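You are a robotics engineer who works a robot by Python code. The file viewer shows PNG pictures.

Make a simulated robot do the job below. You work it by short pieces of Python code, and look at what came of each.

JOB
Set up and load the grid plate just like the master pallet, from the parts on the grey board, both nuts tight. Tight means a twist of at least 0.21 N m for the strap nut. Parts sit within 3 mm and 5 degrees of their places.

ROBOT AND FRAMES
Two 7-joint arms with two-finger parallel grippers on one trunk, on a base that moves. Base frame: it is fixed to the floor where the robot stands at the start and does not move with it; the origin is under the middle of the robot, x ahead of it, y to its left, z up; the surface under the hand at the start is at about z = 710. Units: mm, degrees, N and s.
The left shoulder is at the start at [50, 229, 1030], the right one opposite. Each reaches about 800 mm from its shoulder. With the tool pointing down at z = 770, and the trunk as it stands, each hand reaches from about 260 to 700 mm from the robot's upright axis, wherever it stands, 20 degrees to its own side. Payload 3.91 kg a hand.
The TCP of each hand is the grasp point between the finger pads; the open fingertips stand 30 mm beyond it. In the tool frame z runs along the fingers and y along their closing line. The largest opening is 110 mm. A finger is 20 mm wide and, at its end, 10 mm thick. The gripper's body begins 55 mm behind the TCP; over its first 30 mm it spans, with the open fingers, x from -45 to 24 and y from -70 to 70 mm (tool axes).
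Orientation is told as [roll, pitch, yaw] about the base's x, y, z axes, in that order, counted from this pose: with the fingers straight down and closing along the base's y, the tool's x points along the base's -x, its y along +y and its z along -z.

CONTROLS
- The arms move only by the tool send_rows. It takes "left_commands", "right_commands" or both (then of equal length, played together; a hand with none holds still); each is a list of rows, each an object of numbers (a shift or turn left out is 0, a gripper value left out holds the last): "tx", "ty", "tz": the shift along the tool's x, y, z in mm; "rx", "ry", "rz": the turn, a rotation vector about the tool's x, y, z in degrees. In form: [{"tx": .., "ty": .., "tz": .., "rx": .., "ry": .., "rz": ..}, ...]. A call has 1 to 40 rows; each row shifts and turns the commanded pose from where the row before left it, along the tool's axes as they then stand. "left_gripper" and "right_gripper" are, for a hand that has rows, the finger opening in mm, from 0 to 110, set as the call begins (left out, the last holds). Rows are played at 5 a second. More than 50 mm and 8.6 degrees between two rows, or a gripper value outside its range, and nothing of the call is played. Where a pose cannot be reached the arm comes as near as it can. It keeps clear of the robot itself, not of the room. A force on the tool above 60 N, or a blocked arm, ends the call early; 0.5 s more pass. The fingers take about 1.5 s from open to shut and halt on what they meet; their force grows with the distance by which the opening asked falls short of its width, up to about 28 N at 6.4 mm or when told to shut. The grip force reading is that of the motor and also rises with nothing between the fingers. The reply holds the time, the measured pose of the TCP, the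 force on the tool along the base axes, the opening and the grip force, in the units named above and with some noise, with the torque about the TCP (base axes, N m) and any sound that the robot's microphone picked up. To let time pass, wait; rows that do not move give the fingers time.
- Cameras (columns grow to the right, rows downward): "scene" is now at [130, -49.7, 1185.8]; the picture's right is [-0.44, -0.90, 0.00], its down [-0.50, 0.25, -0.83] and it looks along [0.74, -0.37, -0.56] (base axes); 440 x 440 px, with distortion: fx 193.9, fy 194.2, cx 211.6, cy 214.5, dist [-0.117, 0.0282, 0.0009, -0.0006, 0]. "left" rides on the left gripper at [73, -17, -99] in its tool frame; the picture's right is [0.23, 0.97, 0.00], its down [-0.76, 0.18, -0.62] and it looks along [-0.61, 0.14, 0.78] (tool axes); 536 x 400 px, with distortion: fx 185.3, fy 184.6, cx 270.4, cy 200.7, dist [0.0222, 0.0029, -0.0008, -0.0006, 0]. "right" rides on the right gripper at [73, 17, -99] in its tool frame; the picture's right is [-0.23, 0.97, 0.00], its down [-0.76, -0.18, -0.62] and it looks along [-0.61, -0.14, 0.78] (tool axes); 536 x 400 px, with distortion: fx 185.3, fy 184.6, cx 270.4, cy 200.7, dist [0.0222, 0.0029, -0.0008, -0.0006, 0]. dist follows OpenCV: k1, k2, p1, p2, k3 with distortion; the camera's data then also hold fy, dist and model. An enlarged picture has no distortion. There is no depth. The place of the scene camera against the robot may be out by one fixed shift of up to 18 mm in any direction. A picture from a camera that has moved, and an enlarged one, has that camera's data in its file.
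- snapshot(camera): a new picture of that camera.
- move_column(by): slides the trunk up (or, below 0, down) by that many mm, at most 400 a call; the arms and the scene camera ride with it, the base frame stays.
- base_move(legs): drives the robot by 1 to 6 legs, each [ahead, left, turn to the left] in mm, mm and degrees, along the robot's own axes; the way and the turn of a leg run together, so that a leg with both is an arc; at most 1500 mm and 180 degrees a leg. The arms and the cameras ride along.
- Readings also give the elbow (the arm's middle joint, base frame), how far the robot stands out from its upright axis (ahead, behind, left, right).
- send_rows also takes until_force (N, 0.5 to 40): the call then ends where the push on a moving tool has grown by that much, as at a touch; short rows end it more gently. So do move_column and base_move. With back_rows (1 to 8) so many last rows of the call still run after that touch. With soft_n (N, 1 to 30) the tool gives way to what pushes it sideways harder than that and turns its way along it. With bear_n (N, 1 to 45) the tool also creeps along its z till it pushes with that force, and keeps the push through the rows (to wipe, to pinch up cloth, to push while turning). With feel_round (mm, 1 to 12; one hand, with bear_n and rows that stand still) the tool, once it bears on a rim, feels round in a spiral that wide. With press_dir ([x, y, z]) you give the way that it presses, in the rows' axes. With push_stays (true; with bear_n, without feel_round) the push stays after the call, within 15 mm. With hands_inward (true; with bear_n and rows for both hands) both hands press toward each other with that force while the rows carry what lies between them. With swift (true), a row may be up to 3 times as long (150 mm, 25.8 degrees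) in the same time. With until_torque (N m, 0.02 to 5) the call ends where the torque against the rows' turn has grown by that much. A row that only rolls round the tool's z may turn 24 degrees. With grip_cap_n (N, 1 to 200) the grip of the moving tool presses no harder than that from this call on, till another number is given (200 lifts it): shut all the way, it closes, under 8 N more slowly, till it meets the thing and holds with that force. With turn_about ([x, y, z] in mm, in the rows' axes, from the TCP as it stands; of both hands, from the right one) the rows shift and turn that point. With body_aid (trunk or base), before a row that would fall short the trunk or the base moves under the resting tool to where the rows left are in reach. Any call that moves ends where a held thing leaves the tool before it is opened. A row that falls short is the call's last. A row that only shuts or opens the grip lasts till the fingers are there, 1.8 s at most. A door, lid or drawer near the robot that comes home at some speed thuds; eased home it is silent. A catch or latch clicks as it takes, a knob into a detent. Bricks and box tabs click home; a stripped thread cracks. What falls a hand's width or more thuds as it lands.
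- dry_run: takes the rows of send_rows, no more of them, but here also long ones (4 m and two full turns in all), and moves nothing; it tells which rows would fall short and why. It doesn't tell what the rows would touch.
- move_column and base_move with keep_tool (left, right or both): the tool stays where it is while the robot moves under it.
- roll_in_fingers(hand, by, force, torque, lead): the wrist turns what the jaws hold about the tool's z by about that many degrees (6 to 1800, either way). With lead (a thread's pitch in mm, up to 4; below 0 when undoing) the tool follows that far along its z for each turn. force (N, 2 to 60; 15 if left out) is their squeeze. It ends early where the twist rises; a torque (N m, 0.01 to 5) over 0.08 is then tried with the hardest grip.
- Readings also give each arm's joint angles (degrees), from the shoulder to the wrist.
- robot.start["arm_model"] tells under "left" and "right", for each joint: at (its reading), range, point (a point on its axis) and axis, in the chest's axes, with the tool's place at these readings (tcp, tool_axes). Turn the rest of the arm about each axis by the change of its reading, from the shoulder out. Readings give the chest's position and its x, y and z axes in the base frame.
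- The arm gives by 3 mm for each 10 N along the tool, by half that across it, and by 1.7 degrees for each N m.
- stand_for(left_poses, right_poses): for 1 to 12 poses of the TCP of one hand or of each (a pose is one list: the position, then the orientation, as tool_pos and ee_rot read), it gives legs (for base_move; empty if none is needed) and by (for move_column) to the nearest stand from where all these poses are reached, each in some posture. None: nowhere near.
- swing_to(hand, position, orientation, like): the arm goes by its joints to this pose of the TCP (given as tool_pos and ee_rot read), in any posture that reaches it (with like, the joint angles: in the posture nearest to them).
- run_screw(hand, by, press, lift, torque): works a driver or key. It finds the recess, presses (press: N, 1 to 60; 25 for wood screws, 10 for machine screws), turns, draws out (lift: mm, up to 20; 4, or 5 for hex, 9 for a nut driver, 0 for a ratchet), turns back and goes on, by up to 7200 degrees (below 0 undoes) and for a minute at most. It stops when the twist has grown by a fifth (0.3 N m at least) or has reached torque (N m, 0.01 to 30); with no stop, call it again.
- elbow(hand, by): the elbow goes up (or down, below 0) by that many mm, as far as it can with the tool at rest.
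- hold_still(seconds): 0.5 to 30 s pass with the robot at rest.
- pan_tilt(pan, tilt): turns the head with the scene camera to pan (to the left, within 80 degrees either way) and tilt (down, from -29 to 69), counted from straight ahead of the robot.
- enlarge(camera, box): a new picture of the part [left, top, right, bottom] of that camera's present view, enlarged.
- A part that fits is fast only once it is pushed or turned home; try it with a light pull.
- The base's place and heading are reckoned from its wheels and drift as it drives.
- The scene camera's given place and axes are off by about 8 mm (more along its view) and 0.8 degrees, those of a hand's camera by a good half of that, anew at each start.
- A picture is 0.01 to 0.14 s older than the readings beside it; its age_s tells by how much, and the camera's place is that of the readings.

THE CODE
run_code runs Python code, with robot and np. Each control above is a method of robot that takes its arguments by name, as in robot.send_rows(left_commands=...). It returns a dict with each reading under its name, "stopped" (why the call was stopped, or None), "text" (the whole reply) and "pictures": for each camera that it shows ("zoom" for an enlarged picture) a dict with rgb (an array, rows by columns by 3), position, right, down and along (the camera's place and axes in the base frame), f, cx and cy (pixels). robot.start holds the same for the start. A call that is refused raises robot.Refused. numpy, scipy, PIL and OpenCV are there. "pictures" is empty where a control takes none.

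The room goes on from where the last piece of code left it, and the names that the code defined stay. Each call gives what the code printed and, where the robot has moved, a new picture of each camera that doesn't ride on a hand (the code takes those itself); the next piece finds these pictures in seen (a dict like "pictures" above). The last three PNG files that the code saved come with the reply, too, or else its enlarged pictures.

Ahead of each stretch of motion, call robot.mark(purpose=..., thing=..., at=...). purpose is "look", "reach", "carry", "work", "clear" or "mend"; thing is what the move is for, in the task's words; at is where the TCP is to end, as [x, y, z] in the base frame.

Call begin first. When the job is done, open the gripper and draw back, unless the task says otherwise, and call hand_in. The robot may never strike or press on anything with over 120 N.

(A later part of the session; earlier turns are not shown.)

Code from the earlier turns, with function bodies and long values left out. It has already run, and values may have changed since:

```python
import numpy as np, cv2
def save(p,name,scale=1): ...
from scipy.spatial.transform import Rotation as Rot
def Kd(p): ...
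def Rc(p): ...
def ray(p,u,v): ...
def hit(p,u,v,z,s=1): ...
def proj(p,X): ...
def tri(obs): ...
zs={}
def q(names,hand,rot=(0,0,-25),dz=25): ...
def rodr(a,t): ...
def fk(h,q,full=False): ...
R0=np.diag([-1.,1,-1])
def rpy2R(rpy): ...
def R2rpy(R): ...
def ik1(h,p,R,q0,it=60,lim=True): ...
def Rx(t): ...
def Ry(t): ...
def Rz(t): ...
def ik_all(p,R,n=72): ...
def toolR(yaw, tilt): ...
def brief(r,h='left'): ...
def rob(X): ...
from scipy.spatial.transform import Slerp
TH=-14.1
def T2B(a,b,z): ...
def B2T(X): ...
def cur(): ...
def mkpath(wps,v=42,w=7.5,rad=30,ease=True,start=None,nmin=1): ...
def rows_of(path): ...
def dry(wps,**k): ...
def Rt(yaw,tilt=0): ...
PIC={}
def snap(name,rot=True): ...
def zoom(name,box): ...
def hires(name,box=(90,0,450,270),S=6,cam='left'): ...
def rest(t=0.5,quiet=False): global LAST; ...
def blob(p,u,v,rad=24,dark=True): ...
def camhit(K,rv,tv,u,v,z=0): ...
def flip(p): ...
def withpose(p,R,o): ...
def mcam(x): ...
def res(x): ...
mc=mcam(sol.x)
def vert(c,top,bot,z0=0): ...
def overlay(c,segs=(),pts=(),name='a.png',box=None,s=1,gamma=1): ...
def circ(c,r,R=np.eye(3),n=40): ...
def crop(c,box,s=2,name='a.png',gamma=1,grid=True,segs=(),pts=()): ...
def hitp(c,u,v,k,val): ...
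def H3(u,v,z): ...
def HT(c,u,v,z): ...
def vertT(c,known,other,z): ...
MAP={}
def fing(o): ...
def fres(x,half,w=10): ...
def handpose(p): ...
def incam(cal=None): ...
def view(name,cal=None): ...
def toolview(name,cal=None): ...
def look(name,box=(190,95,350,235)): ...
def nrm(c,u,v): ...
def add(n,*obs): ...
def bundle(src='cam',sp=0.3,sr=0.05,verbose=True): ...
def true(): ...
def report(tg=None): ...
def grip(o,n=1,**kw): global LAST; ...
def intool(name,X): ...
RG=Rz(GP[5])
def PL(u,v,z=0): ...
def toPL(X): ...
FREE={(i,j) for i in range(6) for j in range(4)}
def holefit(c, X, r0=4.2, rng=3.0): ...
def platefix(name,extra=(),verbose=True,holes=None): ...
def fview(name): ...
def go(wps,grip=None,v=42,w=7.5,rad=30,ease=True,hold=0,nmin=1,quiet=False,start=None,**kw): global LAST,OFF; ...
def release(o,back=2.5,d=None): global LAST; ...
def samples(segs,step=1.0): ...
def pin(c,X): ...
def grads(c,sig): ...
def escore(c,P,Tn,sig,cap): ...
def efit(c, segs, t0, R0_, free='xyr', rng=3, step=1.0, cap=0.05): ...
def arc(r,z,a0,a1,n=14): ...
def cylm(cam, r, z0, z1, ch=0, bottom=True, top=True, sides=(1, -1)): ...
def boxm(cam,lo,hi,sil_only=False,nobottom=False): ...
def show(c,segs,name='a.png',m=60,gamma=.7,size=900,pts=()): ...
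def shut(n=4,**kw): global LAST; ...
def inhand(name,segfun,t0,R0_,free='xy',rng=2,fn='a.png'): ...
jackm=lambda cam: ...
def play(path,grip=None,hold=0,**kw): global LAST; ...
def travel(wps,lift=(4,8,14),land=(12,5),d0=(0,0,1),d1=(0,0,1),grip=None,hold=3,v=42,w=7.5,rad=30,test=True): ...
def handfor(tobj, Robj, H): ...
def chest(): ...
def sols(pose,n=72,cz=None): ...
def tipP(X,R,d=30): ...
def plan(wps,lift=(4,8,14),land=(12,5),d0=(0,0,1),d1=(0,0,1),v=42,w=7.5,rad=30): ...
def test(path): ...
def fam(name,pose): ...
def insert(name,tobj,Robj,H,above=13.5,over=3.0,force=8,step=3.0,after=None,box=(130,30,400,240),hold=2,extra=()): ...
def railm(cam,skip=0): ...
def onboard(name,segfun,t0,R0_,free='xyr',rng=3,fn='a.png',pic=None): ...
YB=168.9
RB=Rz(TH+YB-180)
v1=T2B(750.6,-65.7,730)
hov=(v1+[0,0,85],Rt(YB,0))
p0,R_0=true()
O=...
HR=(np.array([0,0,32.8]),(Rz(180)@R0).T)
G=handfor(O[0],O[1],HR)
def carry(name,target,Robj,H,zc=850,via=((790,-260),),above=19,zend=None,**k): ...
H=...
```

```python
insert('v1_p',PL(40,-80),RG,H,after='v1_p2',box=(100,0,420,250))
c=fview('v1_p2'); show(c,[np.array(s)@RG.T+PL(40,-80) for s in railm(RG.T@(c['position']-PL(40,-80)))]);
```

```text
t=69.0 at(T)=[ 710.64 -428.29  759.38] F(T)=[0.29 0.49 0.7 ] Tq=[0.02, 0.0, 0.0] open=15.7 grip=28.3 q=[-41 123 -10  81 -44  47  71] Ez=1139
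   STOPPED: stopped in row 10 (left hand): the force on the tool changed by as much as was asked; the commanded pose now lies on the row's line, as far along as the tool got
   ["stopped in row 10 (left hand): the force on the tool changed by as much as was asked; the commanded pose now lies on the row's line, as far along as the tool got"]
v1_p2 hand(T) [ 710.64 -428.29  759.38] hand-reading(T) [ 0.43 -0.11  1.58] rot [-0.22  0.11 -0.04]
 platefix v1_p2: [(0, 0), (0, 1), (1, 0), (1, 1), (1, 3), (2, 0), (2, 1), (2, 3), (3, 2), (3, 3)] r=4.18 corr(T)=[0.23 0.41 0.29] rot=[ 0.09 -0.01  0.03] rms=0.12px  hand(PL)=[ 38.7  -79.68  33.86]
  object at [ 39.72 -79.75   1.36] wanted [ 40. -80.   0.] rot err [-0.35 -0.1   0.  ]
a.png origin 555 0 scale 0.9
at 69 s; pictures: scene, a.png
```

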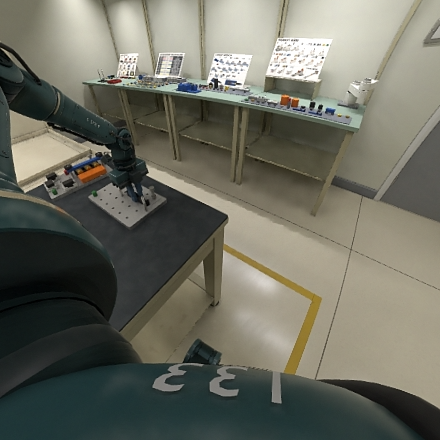

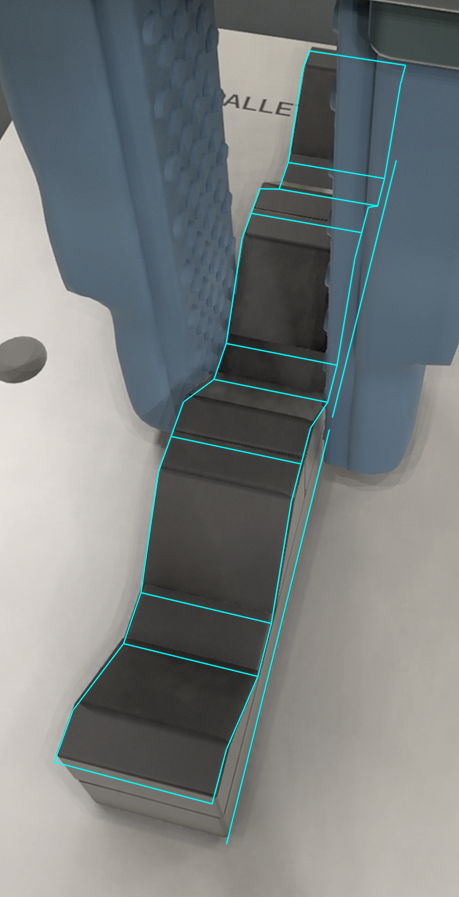

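```python
LAST=robot.send_rows(left_commands=[{'tz':2},{'tx':0}]); report()
for i in range(3): FREE.discard((i,2))
robot.mark(purpose='clear',thing='V-rail',at=PL(40,-80,110).tolist())
release(28,1)
v2=T2B(794.4+54*.9815,-28.4-54*.191,730); hov=(v2+[0,0,85],Rt(YB,0)); p0,R_0=true()
robot.mark(purpose='reach',thing='second V-rail',at=(v2+[0,0,32.5]).tolist())
if travel([(np.r_[p0[:2],845],R_0),(T2B(790,-260,845),hov[1]),(np.r_[hov[0][:2],840],hov[1]),hov],land=(5,),grip=28):
    look('v2_h',(130,10,420,250)); O=onboard('v2_h',railm,v2,RB); save(view('v2_h'),'b.png',.7)
```

```text
t=69.5 at(T)=[ 710.71 -428.37  759.32] F(T)=[0.87 1.46 4.7 ] Tq=[0.06, 0.05, -0.03] open=15.7 grip=27.6 q=[-42 123  -9  80 -44  47  71] Ez=1139
t=70.9 at(T)=[ 710.08 -427.62  758.79] F(T)=[-0.48 -0.12  0.1 ] Tq=[-0.02, -0.01, 0.01] open=28.5 grip=0.1 q=[-42 123  -9  81 -44  47  71] Ez=1139
t=75.2 at(T)=[848.91 -39.67 814.88] F(T)=[-0.24 -0.27 -0.2 ] Tq=[-0.02, 0.01, 0.0] open=28.5 grip=0.1 q=[  36  130 -100   80  -38   52    6] Ez=1172
   err(T)=[ 1.5  -0.95 -0.12] rot=[-0.12  0.06 -0.  ]
v2_h hand(T) [848.9  -39.67 814.87] hand-reading(T) [1.   0.37 1.07] rot [-0.02  0.04  0.2 ]
  efit {'x': -0.17, 'y': 0.16, 'r': 0.13} score 0.52
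a.png origin 654 205 scale 1.08
  at(T) [847.26 -38.53 730.  ] yaw -10.97
at 75 s; pictures: scene, a.png, b.png
```

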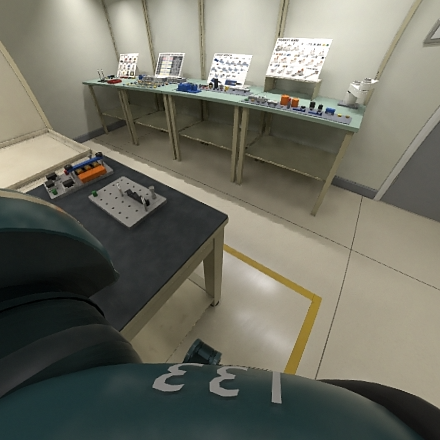

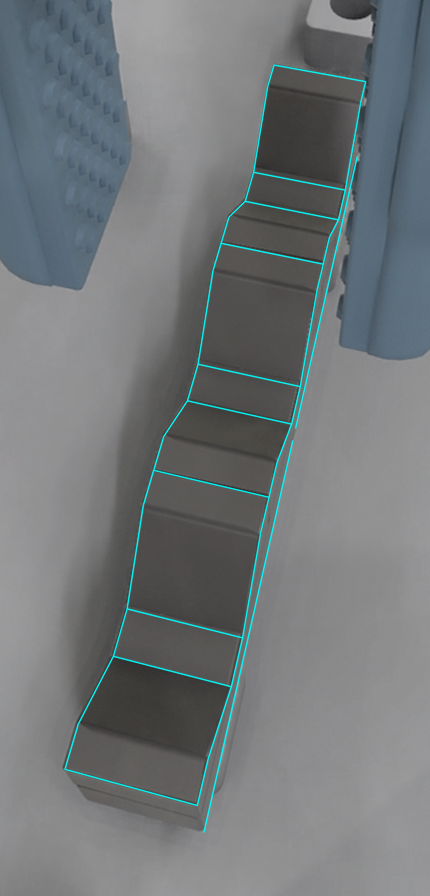

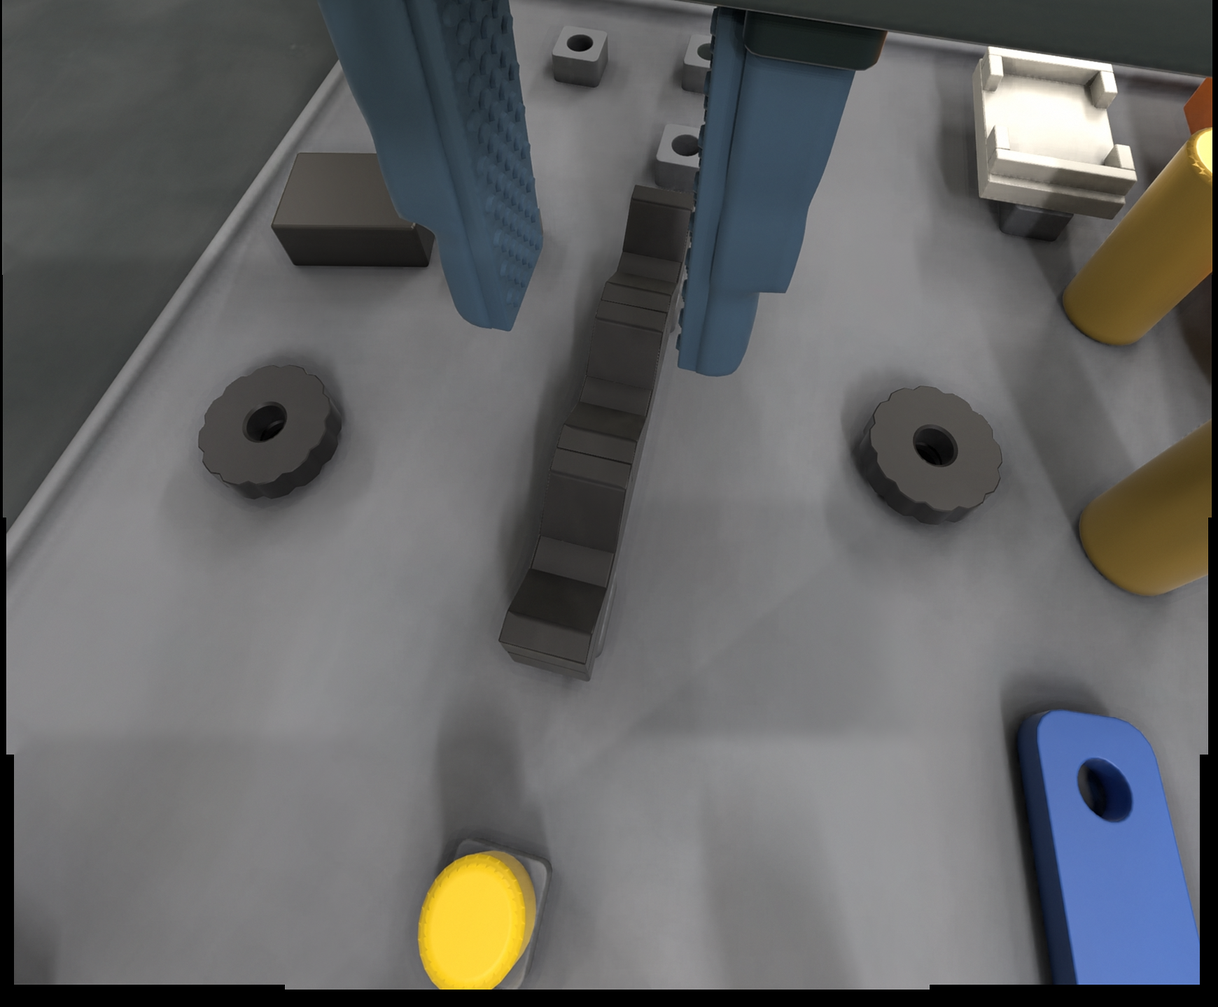

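```python
G=handfor(O[0],O[1],HR)
go([G],start=handpose(PIC['v2_h']),v=16,hold=1)
shut()
look('v2_g',(190,0,350,250)); H=inhand('v2_g',lambda cam:railm(cam,15),*HR,'xyr')
if 14<LAST['left_opening']<17:
    robot.mark(purpose='carry',thing='second V-rail',at=PL(40,-40,33).tolist())
    if carry('v2',PL(40,-40),RG,H,zc=840,via=((790,-240),)):
        look('v2_p',(100,0,420,250)); platefix('v2_p'); H=inhand('v2_p',lambda cam:railm(cam,15),*H,'xyrzp',0)
        c=fview('v2_p'); overlay(c,[circ(PL(40*i,-40*j),4.2) for i,j in FREE]+[np.array(s)@RG.T+PL(40,-80) for s in railm(RG.T@(c['position']-PL(40,-80)))],name='b.png',s=.55);
```

```text
t=76.6 at(T)=[846.75 -37.75 762.34] F(T)=[-0.61 -0.05 -0.4 ] Tq=[0.01, 0.0, -0.06] open=28.5 grip=0.0 q=[  40  124 -106   79  -37   46    5] Ez=1148
   err(T)=[-0.52  0.77 -0.47] rot=[-0.1   0.02 -0.18]
t=78.0 at(T)=[847.5  -37.44 761.31] F(T)=[ 0.29  0.49 -0.4 ] Tq=[-0.04, 0.01, 0.03] open=15.2 grip=28.1 q=[  39  124 -106   79  -37   46    6] Ez=1145
v2_g hand(T) [847.5  -37.43 761.3 ] hand-reading(T) [0.42 0.96 0.8 ] rot [-0.03  0.27  0.13]
  efit {'x': 0.03, 'y': -0.09, 'r': 0.1} score 0.41
a.png origin 140 0 scale 0.9
  in hand [ 0.03  0.09 32.8 ] rot [0.  0.  0.1]
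t=82.3 at(T)=[ 711.01 -388.03  777.25] F(T)=[ 0.05  0.22 -0.9 ] Tq=[-0.01, 0.01, 0.04] open=15.2 grip=28.0 q=[-28 123 -22  89 -46  45  72] Ez=1164
   err(T)=[-1.06  0.09 -0.35] rot=[-0.05 -0.13 -0.06]
v2_p hand(T) [ 711.01 -388.03  777.25] hand-reading(T) [0.43 1.81 0.85] rot [-0.1   0.2   0.04]
 platefix v2_p: [(0, 0), (1, 0), (1, 3), (2, 0), (2, 3), (3, 1), (3, 2)] r=4.17 corr(T)=[ 1.2  -1.44  0.36] rot=[-0.02 -0.03  0.03] rms=0.06px  hand(PL)=[ 40.11 -41.26  51.82]
  efit {'x': 0.71, 'y': 0.11, 'r': -0.05, 'z': 0.85, 'p': -0.33} score 0.47
a.png origin 555 0 scale 0.9
  in hand [ 0.74 -0.02 31.95] rot [ 0.   -0.33 -0.05]
at 82 s; pictures: scene, a.png, b.png
```

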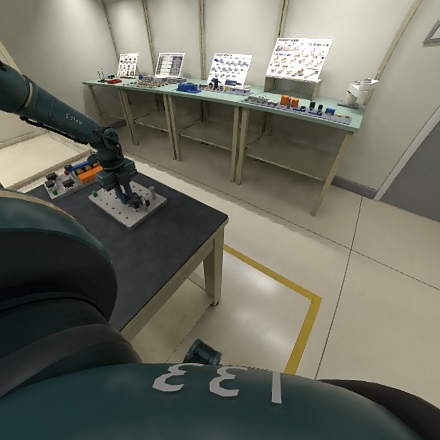

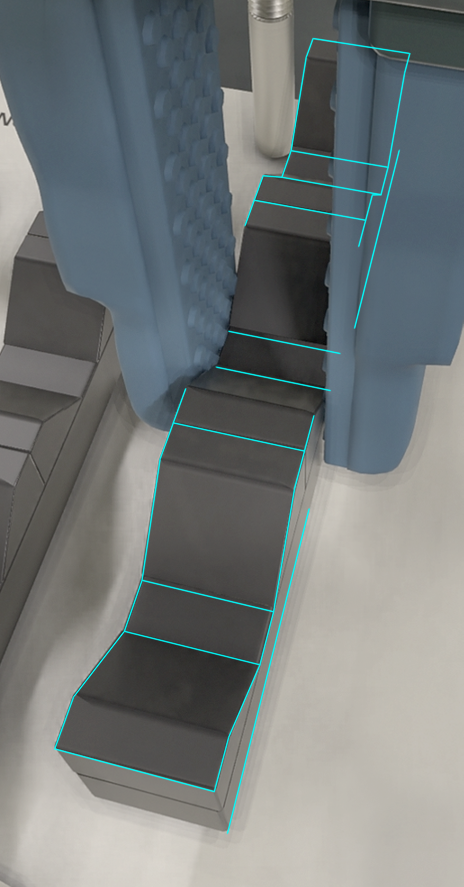

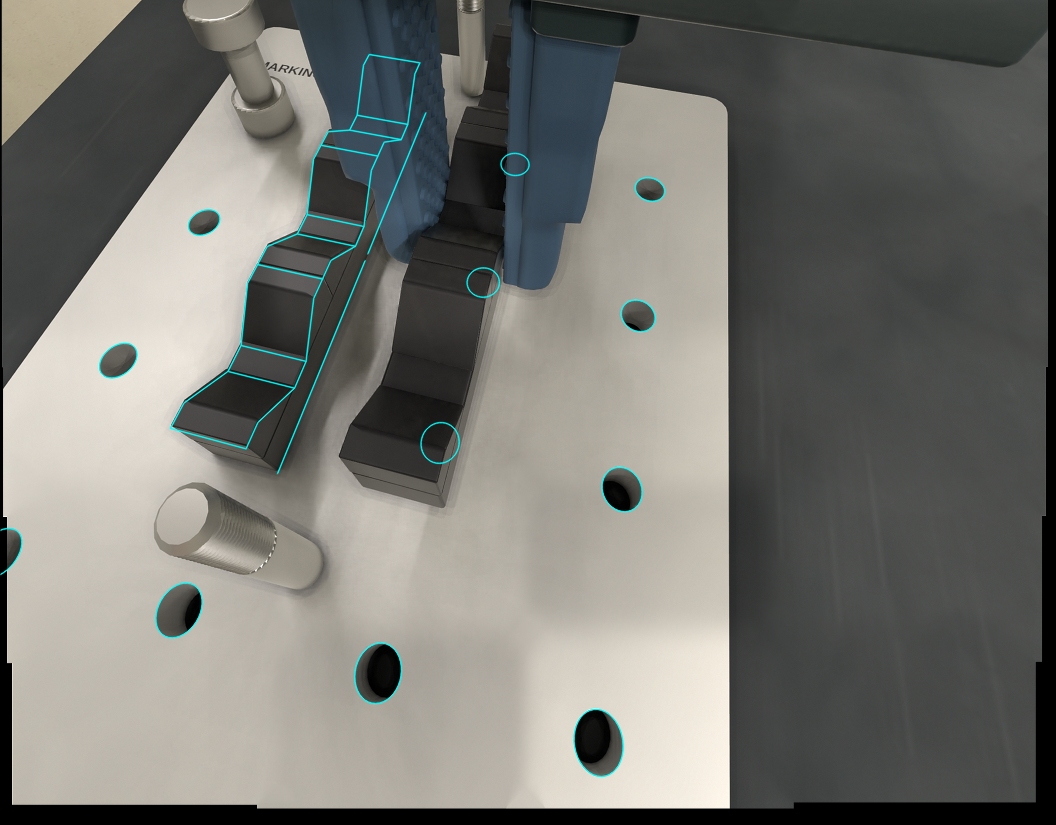

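```python
insert('v2_p',PL(40,-40),RG,H,after='v2_p2',box=(100,0,420,250),force=13)
zc_=dict(zs['c']); k=crop(zc_,(60,200,400,330),4,'a.png',.6)
print('orange top',[B2T(hit(zs['c'],*uv,744,2)) for uv in [(161,490),(375,486),(503,209)]])
print('orange bot',[B2T(hit(zs['c'],*uv,723,2)) for uv in [(184,563),(392,561)]])
```

```text
t=84.5 at(T)=[ 712.17 -387.71  757.35] F(T)=[1.67 0.73 6.8 ] Tq=[0.11, 0.21, -0.05] open=15.2 grip=28.1 q=[-31 121 -20  88 -47  44  72] Ez=1155
v2_p2 hand(T) [ 712.16 -387.71  757.35] hand-reading(T) [2.09 1.74 1.25] rot [-0.09  0.02 -0.03]
 platefix v2_p2: [(0, 0), (1, 0), (1, 3), (2, 0), (3, 1), (3, 2)] r=4.15 corr(T)=[-0.45 -0.33  0.87] rot=[0.07 0.05 0.09] rms=0.09px  hand(PL)=[ 39.61 -39.83  32.43]
  object at [ 40.27 -39.83   0.47] wanted [ 40. -40.   0.] rot err [-0.03 -0.18 -0.18]
a.png origin 60 200 scale 4
orange top [array([739.06, 174.75, 744.  ]), array([730.76, 129.71, 744.  ]), array([836.15, 109.81, 744.  ])]
orange bot [array([739.71, 175.03, 723.  ]), array([730.79, 130.43, 723.  ])]
at 85 s; pictures: scene, a.png
```

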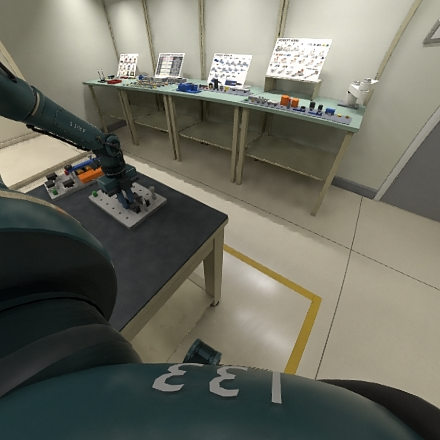

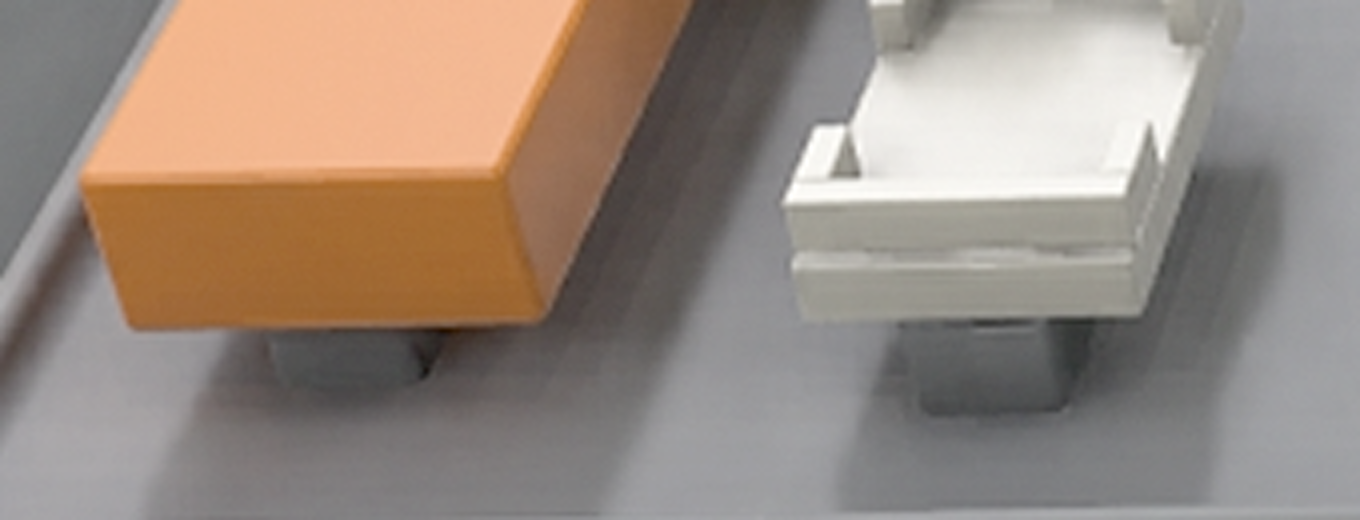

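```python
Bf=lambda X:(Rz(11.0)@B2T(X))[:2]
for h in (10,11,12,13):
    o_=np.mean([Bf(hit(k,*uv,723)) for uv in [(128,330),(545,323)]],0); oh=np.mean([Bf(hit(k,*uv,723-h)) for uv in [(282,388),(427,381)]],0)
    n_=np.mean([Bf(hit(k,*uv,723)) for uv in [(803,320),(1142,317)]],0); nh=np.mean([Bf(hit(k,*uv,723-h)) for uv in [(920,414),(1068,411)]],0)
    print(h,'orange holder - face',oh-o_,' nest holder - face',nh-n_)
print('width',Bf(hit(k,128,330,723))-Bf(hit(k,545,323,723)),Bf(hit(k,803,320,723))-Bf(hit(k,1142,317,723)))
print('row of orange/nests (W3)',[ (Rz(11.0)@MAP[n])[:2] for n in ('orange','nest2','nest3','nest1','bar1','bar2','bar3')])
cm=crop(mc,(640,380,1280,880),2,'a.png',.8,segs=boxm(mc['position'],[-14,-27,0],[94,18,21.2]))
```

```text
10 orange holder - face [1.94 0.91]  nest holder - face [-4.17 -1.62]
11 orange holder - face [3.12 1.5 ]  nest holder - face [-3.01 -1.17]
12 orange holder - face [4.29 2.1 ]  nest holder - face [-1.85 -0.73]
13 orange holder - face [5.46 2.69]  nest holder - face [-0.69 -0.29]
width [-0.26 45.42] [ 0.25 37.17]
row of orange/nests (W3) [array([750.04, 299.38]), array([858.88, 297.59]), array([940.04, 297.47]), array([722.42, 230.21]), array([772.44, 249.34]), array([836.72, 246.24]), array([954.72, 190.64])]
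a.png origin 640 380 scale 2
at 85 s; pictures: a.png
```

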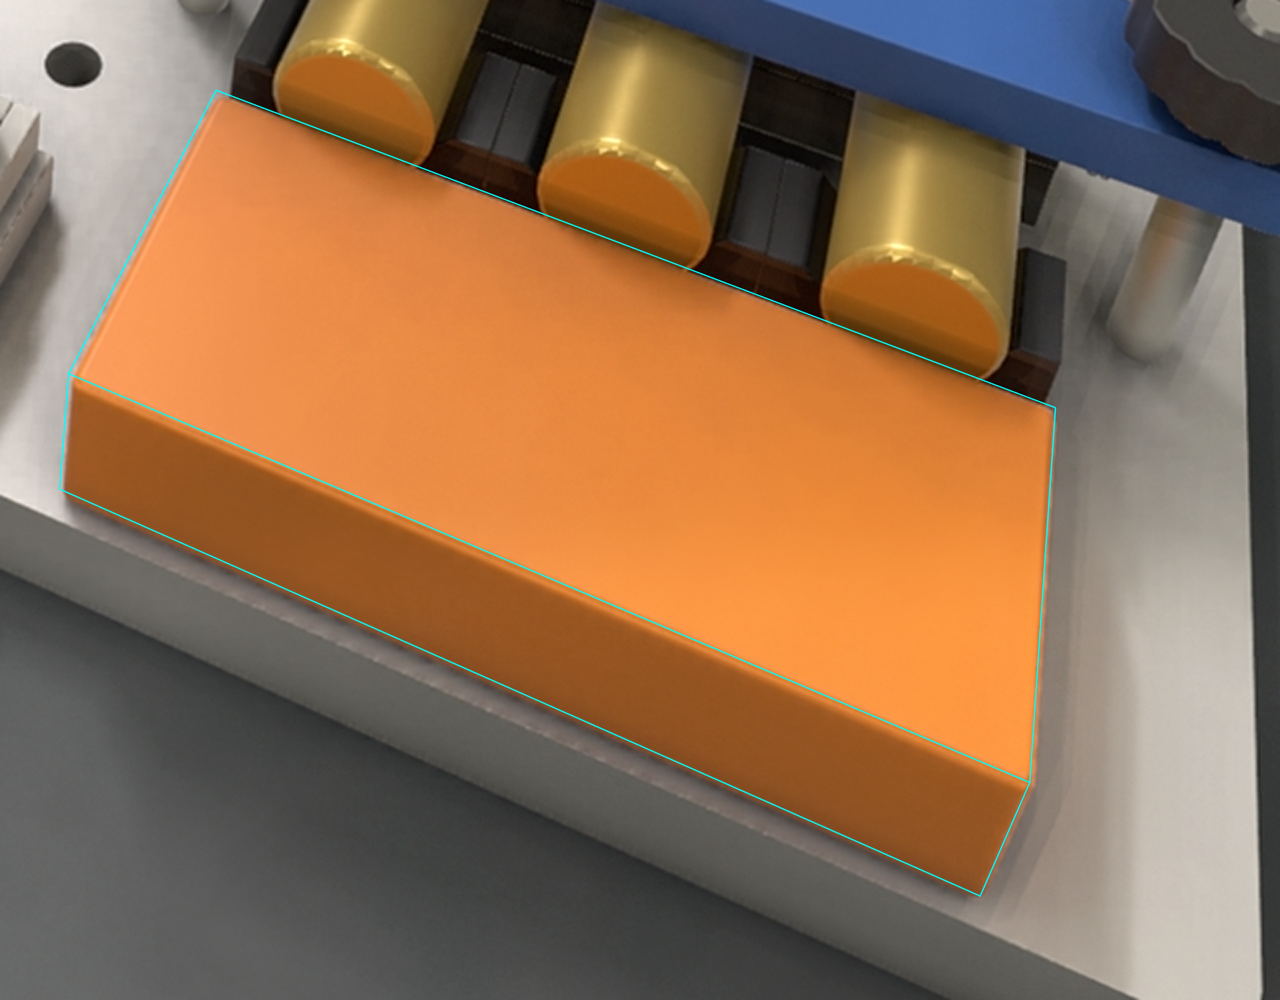

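```python
tv=toolview('green_h'); 
print('finger profile',[hitp(tv,u/.85,v/.85,0,9.7)[1:] for u,v in [(729,398),(800,400),(818,360),(828,308),(862,305),(888,210),(945,40),(978,28),(815,15)]])
for i in range(3): FREE.discard((i,1))
robot.mark(purpose='clear',thing='second V-rail',at=PL(40,-40,110).tolist())
release(26,3)
def BF(a_,b_,z): return T2B(*(Rz(-11.0)@np.array([a_,b_,0]))[:2],z)
og=BF(750,299.4,730); YB=169.0; RB=Rz(TH-11)
hov=(BF(740,299.4,835),Rt(YB,0)); p0,R_0=true()
for z_ in (765,835,850): fam('orange',(BF(740,299.4,z_),Rt(YB,0)))
way=[(np.r_[p0[:2],840],R_0),(T2B(800,-200,845),hov[1]),(np.r_[hov[0][:2],845],hov[1]),hov]
test(plan(way,land=(4,)));
test(plan(way[:-1]+[(hov[0]-[0,0,70],hov[1]),(hov[0]+[0,0,15],hov[1]),(T2B(810,-200,850),hov[1]),(PL(30,0,60),hov[1])],land=(4,),v=48,lift=()));
```

```text
finger profile [array([-16.31,  30.17]), array([-25.95,  26.25]), array([-26.84,  14.61]), array([-26.34,   2.3 ]), array([-29.96,   0.28]), array([-29.51, -17.45]), array([-29.74, -40.17]), array([-31.91, -41.9 ]), array([-19.06, -40.65])]
t=85.2 at(T)=[ 712.11 -387.76  757.2 ] F(T)=[-0.53  0.48  0.7 ] Tq=[0.03, 0.02, -0.01] open=26.7 grip=0.2 q=[-31 121 -20  88 -47  44  72] Ez=1155
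orange       D=497 | m=25 [ -41   99 -115   79   78   69  -81] Ez=30
orange       D=491 | m=21 [ -39  104 -126   81   77   78  -81] Ez=53
orange       D=492 | m=20 [ -46  103 -124   80   79   82  -81] Ez=46
21 every row is in reach
31 every row is in reach
at 85 s; pictures: scene
```

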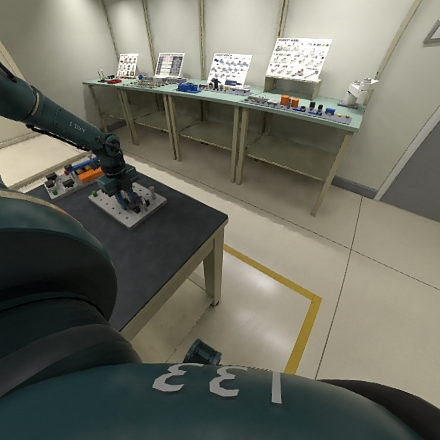

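```python
robot.mark(purpose='reach',thing='orange stop',at=BF(740,299.4,764).tolist())
OW=22.4
orm=lambda cam: boxm(cam,[-54,-OW,0],[54,OW,21.2])
if travel(way,land=(4,),grip=56):
    look('or_h',(110,0,420,260)); O=onboard('or_h',orm,og,RB); save(view('or_h'),'b.png',.7)
```

```text
t=90.1 at(T)=[780.19 152.76 836.92] F(T)=[-1.09  0.65  0.3 ] Tq=[0.0, 0.02, -0.01] open=56.3 grip=0.0 q=[  42  145 -125   82  -24   50  -25] Ez=1204
   err(T)=[-3.35  0.06  1.92] rot=[0.22 0.02 0.51]
or_h hand(T) [780.18 152.76 836.92] hand-reading(T) [ 0.97 -0.59  2.52] rot [0.04 0.05 0.01]
  efit {'x': -0.23, 'y': 0.32, 'r': 0.02} score 0.67
a.png origin 526 383 scale 1.02
  at(T) [793.19 151.15 730.  ] yaw -10.98
at 90 s; pictures: scene, a.png, b.png
```

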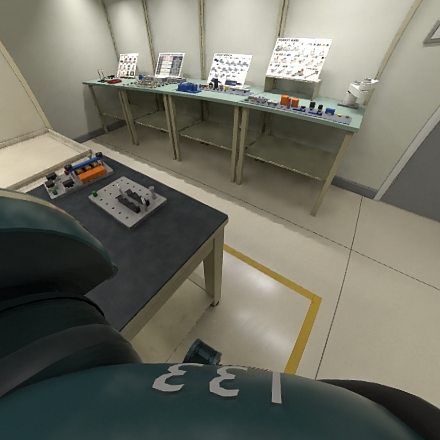

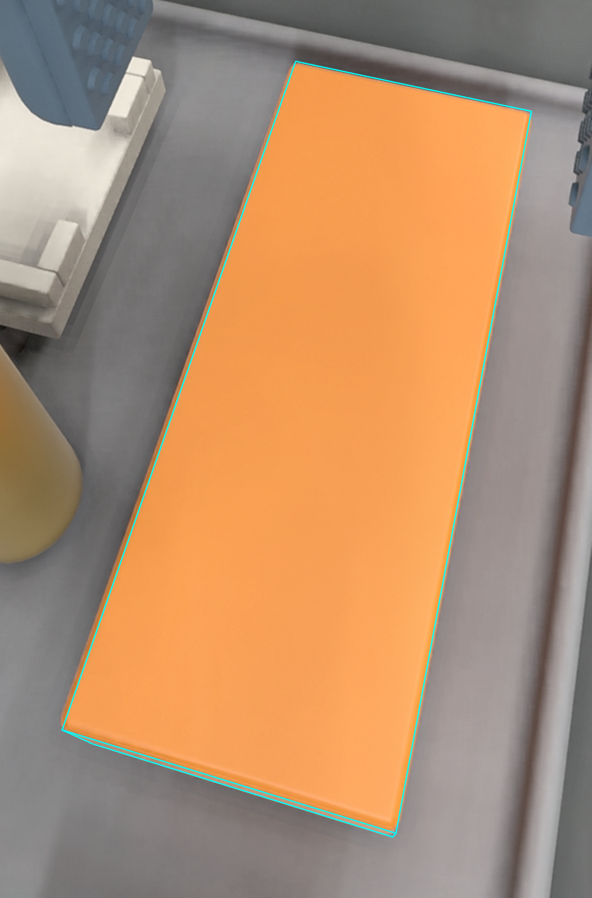

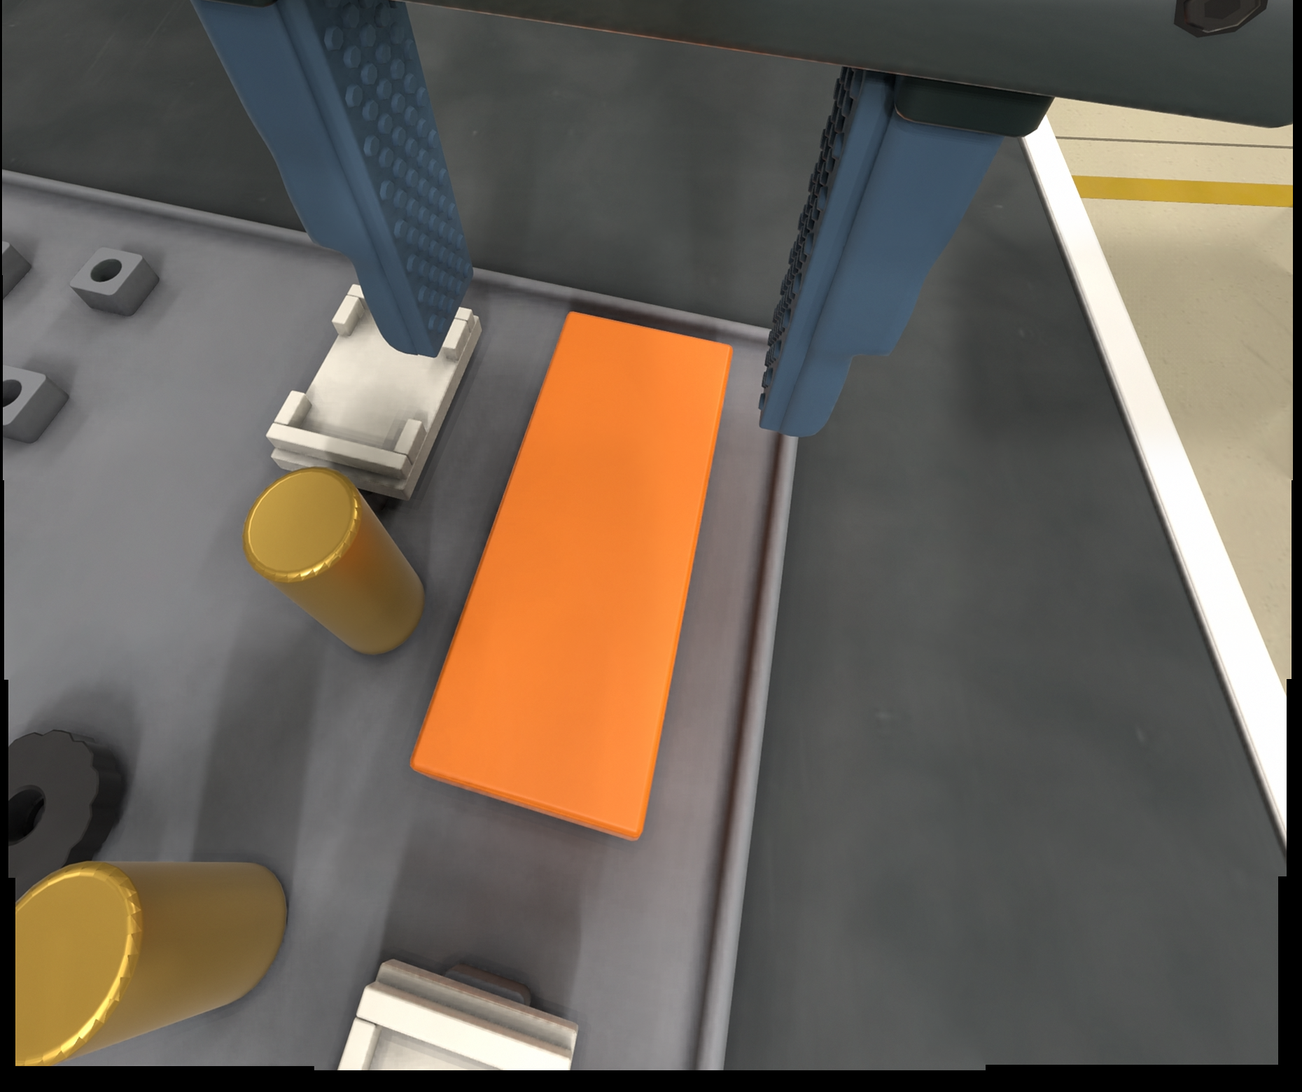

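```python
c=view('or_h'); BfT=lambda X:(Rz(11.0)@B2T(X))
barm=lambda cam: cylm(cam,11,0,64,1)
B1=onboard('or_h',barm,T2B(*MAP['bar1'][:2],718),np.eye(3),'xyz',fn='a.png'); print(BfT(B1[0]),BfT(O[0]))
G=handfor(O[0],O[1],(np.array([0,0,43.7]),HR[1]))
loc=G[1].T@(B1[0]-G[0]); print('bar in the tool frame',loc)
for o_ in (56,52): print(o_,'clear',np.hypot(max(abs(loc[0])-10,0),max(abs(loc[1])-(o_/2+14.7),0))-11)
```

```text
efit {'x': -0.28, 'y': -1.39, 'z': -1.31} score 0.65
a.png origin 286 606 scale 2.32
  at(T) [805.89  95.96 716.69] yaw 14.1
[772.77 247.97 716.69] [749.77 299.72 730.  ]
bar in the tool frame [22.98 51.77 57.01]
56 clear 4.830749860494327
52 clear 6.055334331741403
at 90 s; pictures: a.png
```

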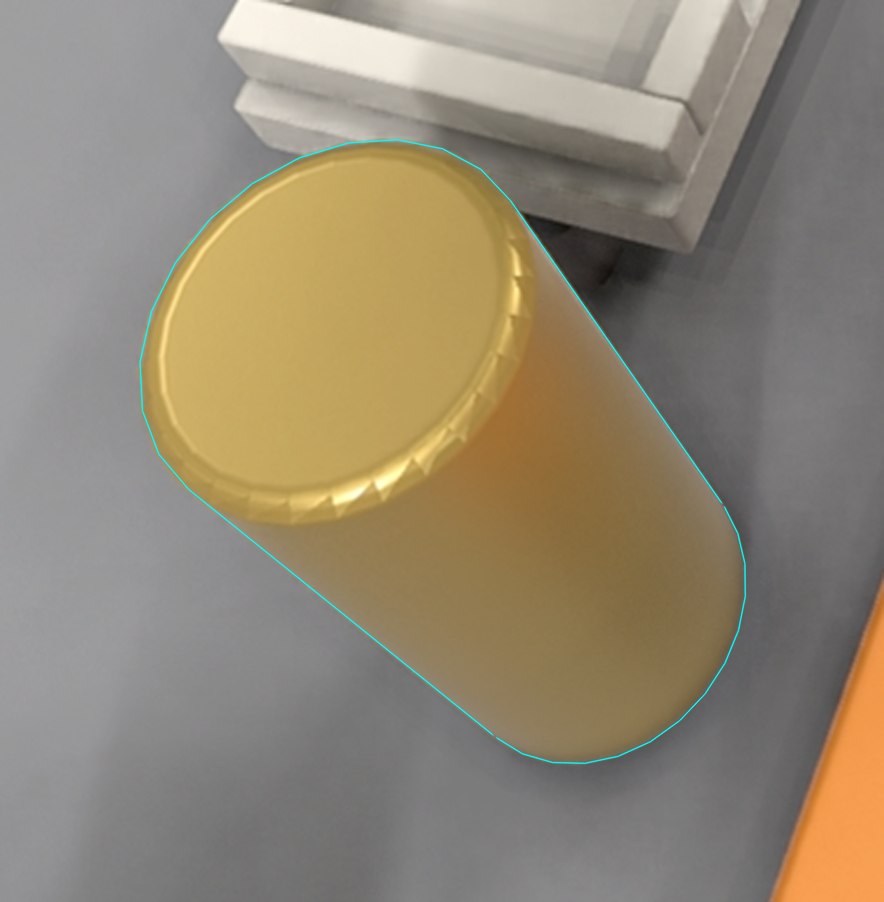

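```python
OW=22.5; HO=(np.array([0,0,43.0]),HR[1]); G=handfor(O[0],O[1],HO)
go([(G[0]+[0,0,42],G[1]),G],start=handpose(PIC['or_h']),v=14,rad=10,hold=1,grip=52.5)
shut()
look('or_g',(110,0,420,260)); H=inhand('or_g',orm,*HO,'xyrz')
```

```text
t=91.8 at(T)=[794.77 151.91 772.94] F(T)=[ 0.41 -0.41 -0.2 ] Tq=[-0.02, 0.04, 0.02] open=52.2 grip=0.0 q=[  50  138 -132   77  -25   45  -25] Ez=1159
   err(T)=[ 1.58  0.75 -0.05] rot=[ 0.14 -0.04 -0.12]
t=93.0 at(T)=[794.07 151.31 773.7 ] F(T)=[ 0.17 -0.27 -0.4 ] Tq=[0.02, 0.03, 0.01] open=45.4 grip=27.7 q=[  51  138 -132   77  -25   45  -25] Ez=1162
or_g hand(T) [794.08 151.32 773.7 ] hand-reading(T) [0.79 0.21 2.2 ] rot [ 0.03  0.01 -0.06]
  efit {'x': -0.51, 'y': 0.21, 'r': 0.15, 'z': 0.21} score 0.66
a.png origin 442 79 scale 0.89
  in hand [-0.51 -0.21 42.79] rot [0.   0.   0.15]
at 93 s; pictures: scene, a.png
```

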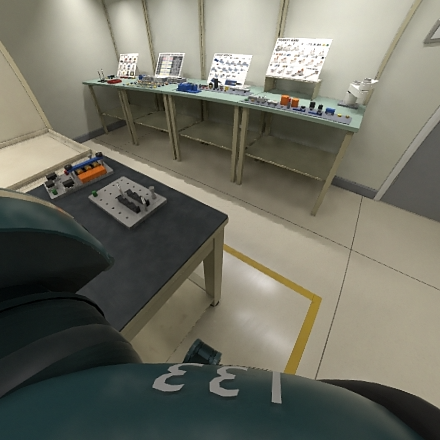

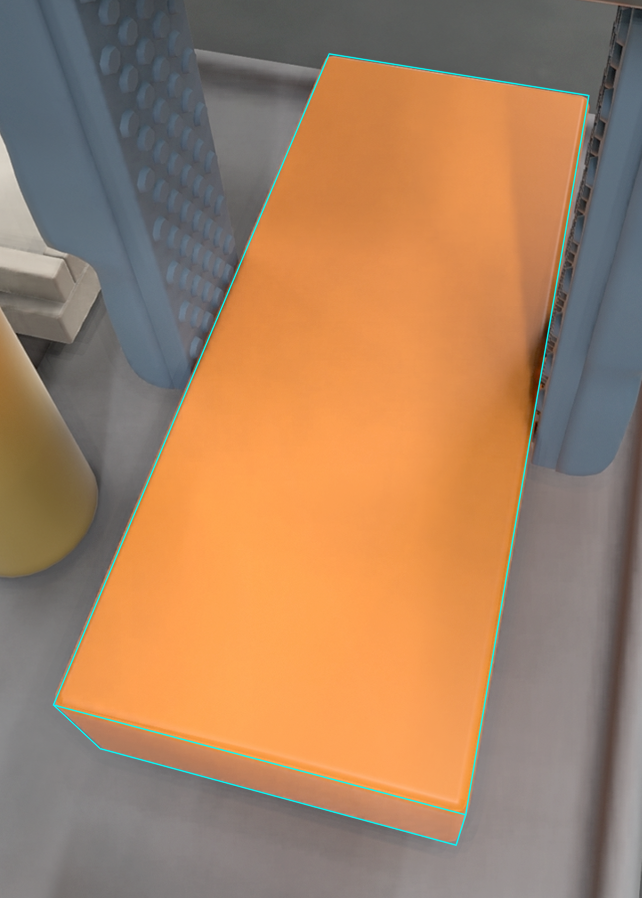

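```python
robot.mark(purpose='carry',thing='orange stop',at=PL(40,-5,49).tolist())
p0,R_0=true()
if travel([(np.r_[p0[:2],856],R_0),(T2B(800,40,856),R_0)],land=(),rad=14,v=32):
    c=look('or_m',(200,0,536,260)); save(c,'b.png',.7); save(view('or_g'),'a.png',.6)
```

```text
t=95.7 at(T)=[799.5   39.75 854.68] F(T)=[ 0.05 -0.19 -1.7 ] Tq=[-0.01, -0.01, 0.01] open=45.4 grip=28.1 q=[  28  142 -109   91  -21   47  -13] Ez=1233
   err(T)=[-0.5  -0.25 -1.32] rot=[ 0.06 -0.09 -0.01]
or_m hand(T) [799.5   39.74 854.68] hand-reading(T) [ 0.94 -0.1   1.28] rot [ 0.07 -0.09 -0.07]
at 96 s; pictures: scene, b.png, a.png
```

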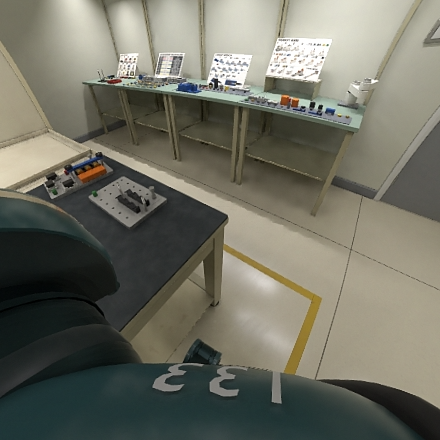

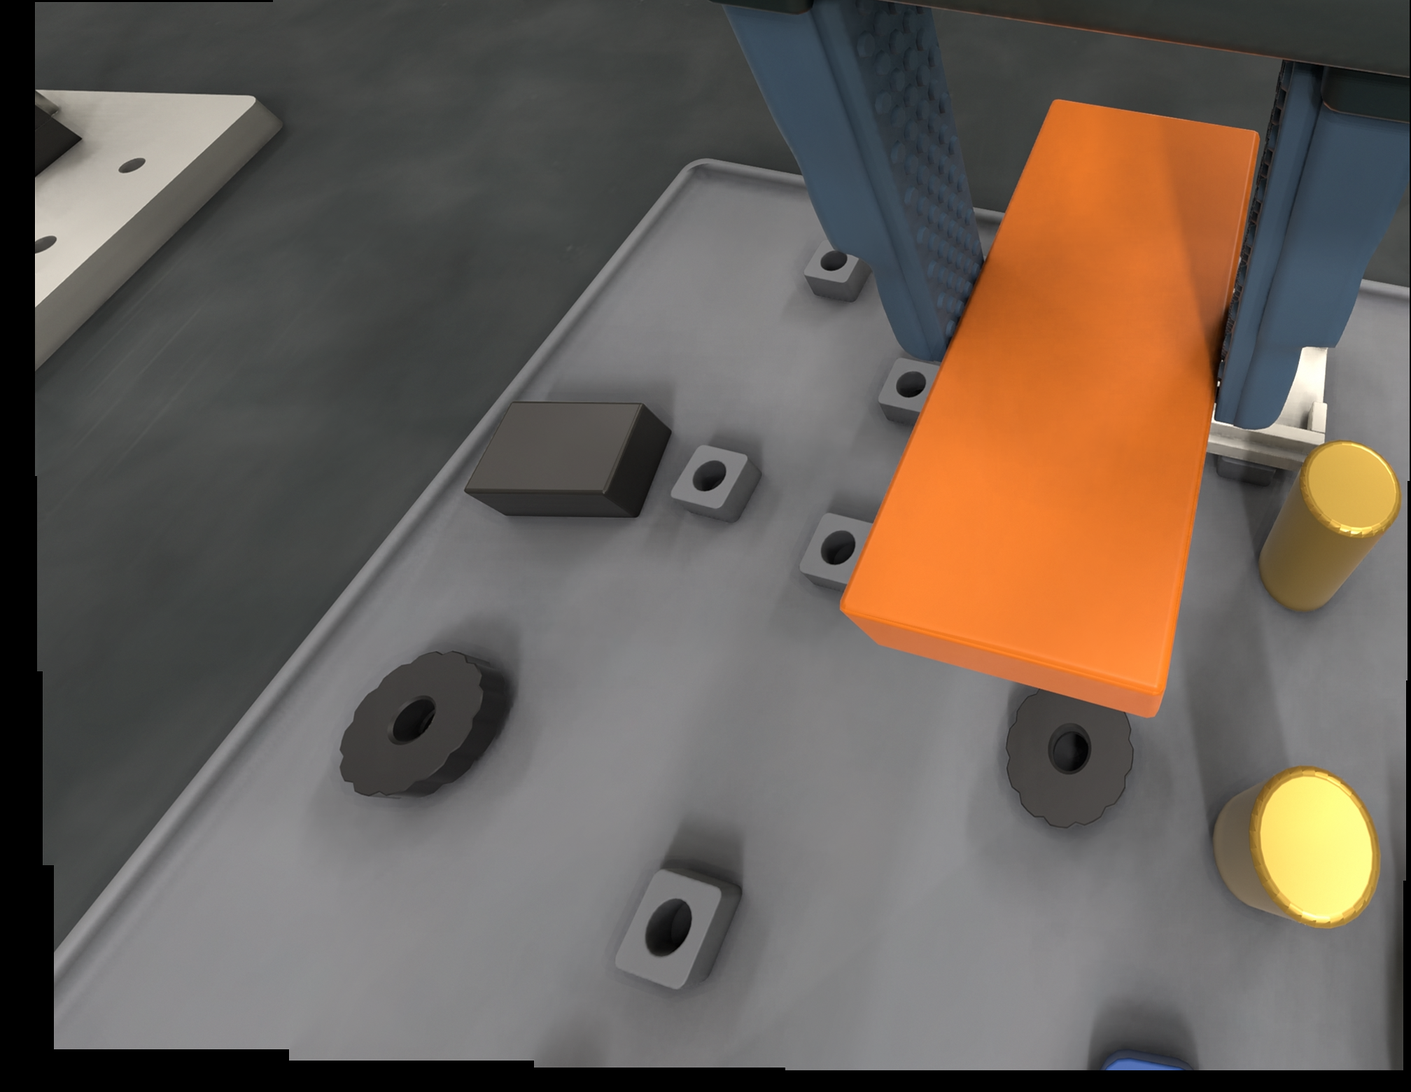

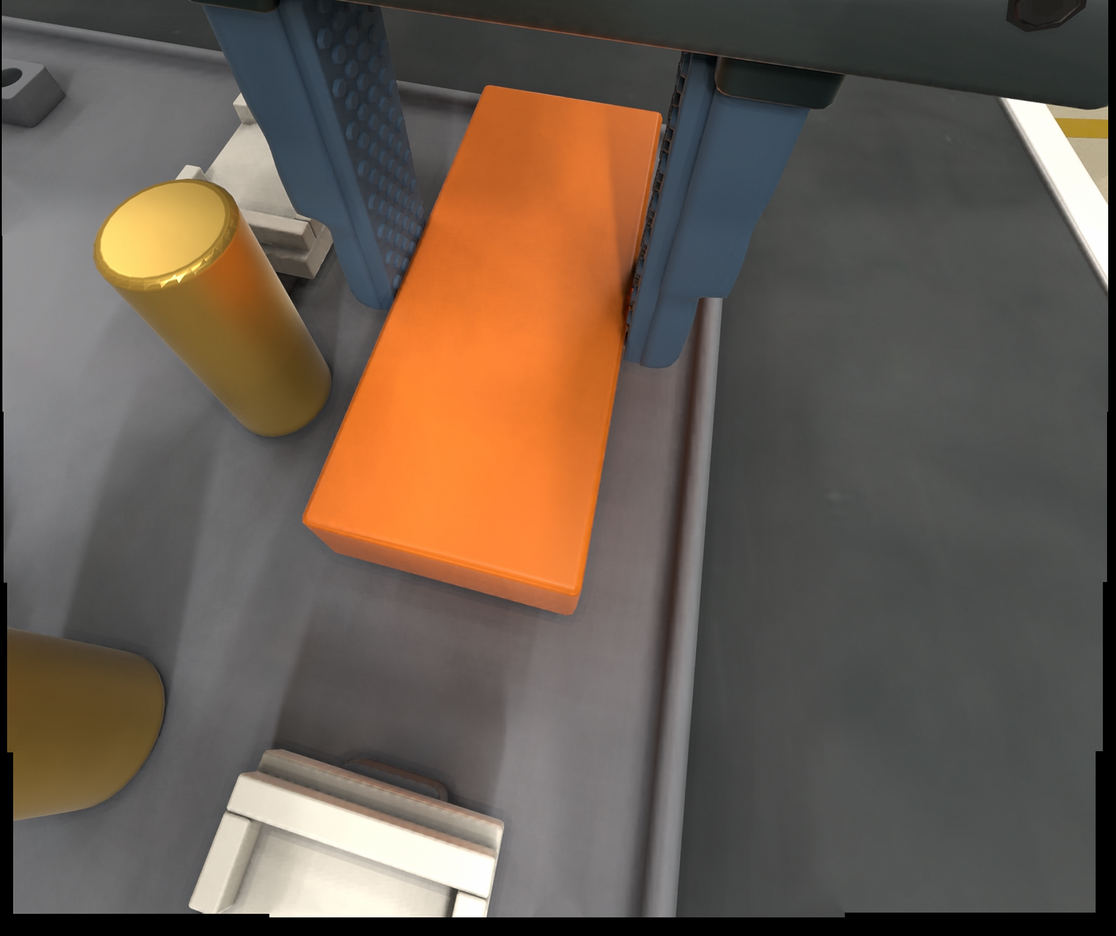

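```python
c=look('or_m2',(60,0,330,240)); save(c,'b.png',.7)
B1m=onboard('or_m2',barm,B1[0],np.eye(3),'xy',fn='c.png'); 
B1g=onboard('or_g',barm,B1[0],np.eye(3),'xy',fn='c.png')
for a_ in (-40,40):
    X=O[0]+O[1]@np.array([a_,5,0]); 
    for r0 in (4.2,4.6,5.0):
        h=holefit(c,X,r0)
        if h is not None: print(a_,r0,h[1],h[2],BfT(hit(c,*h[0],730))-BfT(B1m[0]))
tg_,Rg_=handpose(PIC['or_g']); print('stop centre - bar (or_g)',BfT(tg_+Rg_@H[0])-BfT(B1g[0]),' (or_h)',BfT(O[0])-BfT(B1[0]))
```

```text
or_m2 hand(T) [799.5   39.74 854.68] hand-reading(T) [ 0.94 -0.1   1.28] rot [ 0.07 -0.09 -0.07]
  efit {'x': 0.58, 'y': 0.04} score 0.59
c.png origin 501 448 scale 2.47
  at(T) [806.43  96.14 716.69] yaw 14.1
  efit {'x': -0.21, 'y': -0.39} score 0.63
c.png origin 96 238 scale 1.64
  at(T) [805.78  95.53 716.69] yaw 14.1
-40 4.6 [-0.35 -2.38  4.59] 48 [-62.8   54.13  13.31]
40 4.6 [-0.21 -2.63  4.6 ] 48 [17.44 54.01 13.31]
stop centre - bar (or_g) [-22.51  52.69  14.22]  (or_h) [-23.    51.76  13.31]
at 96 s; pictures: b.png, c.png
```

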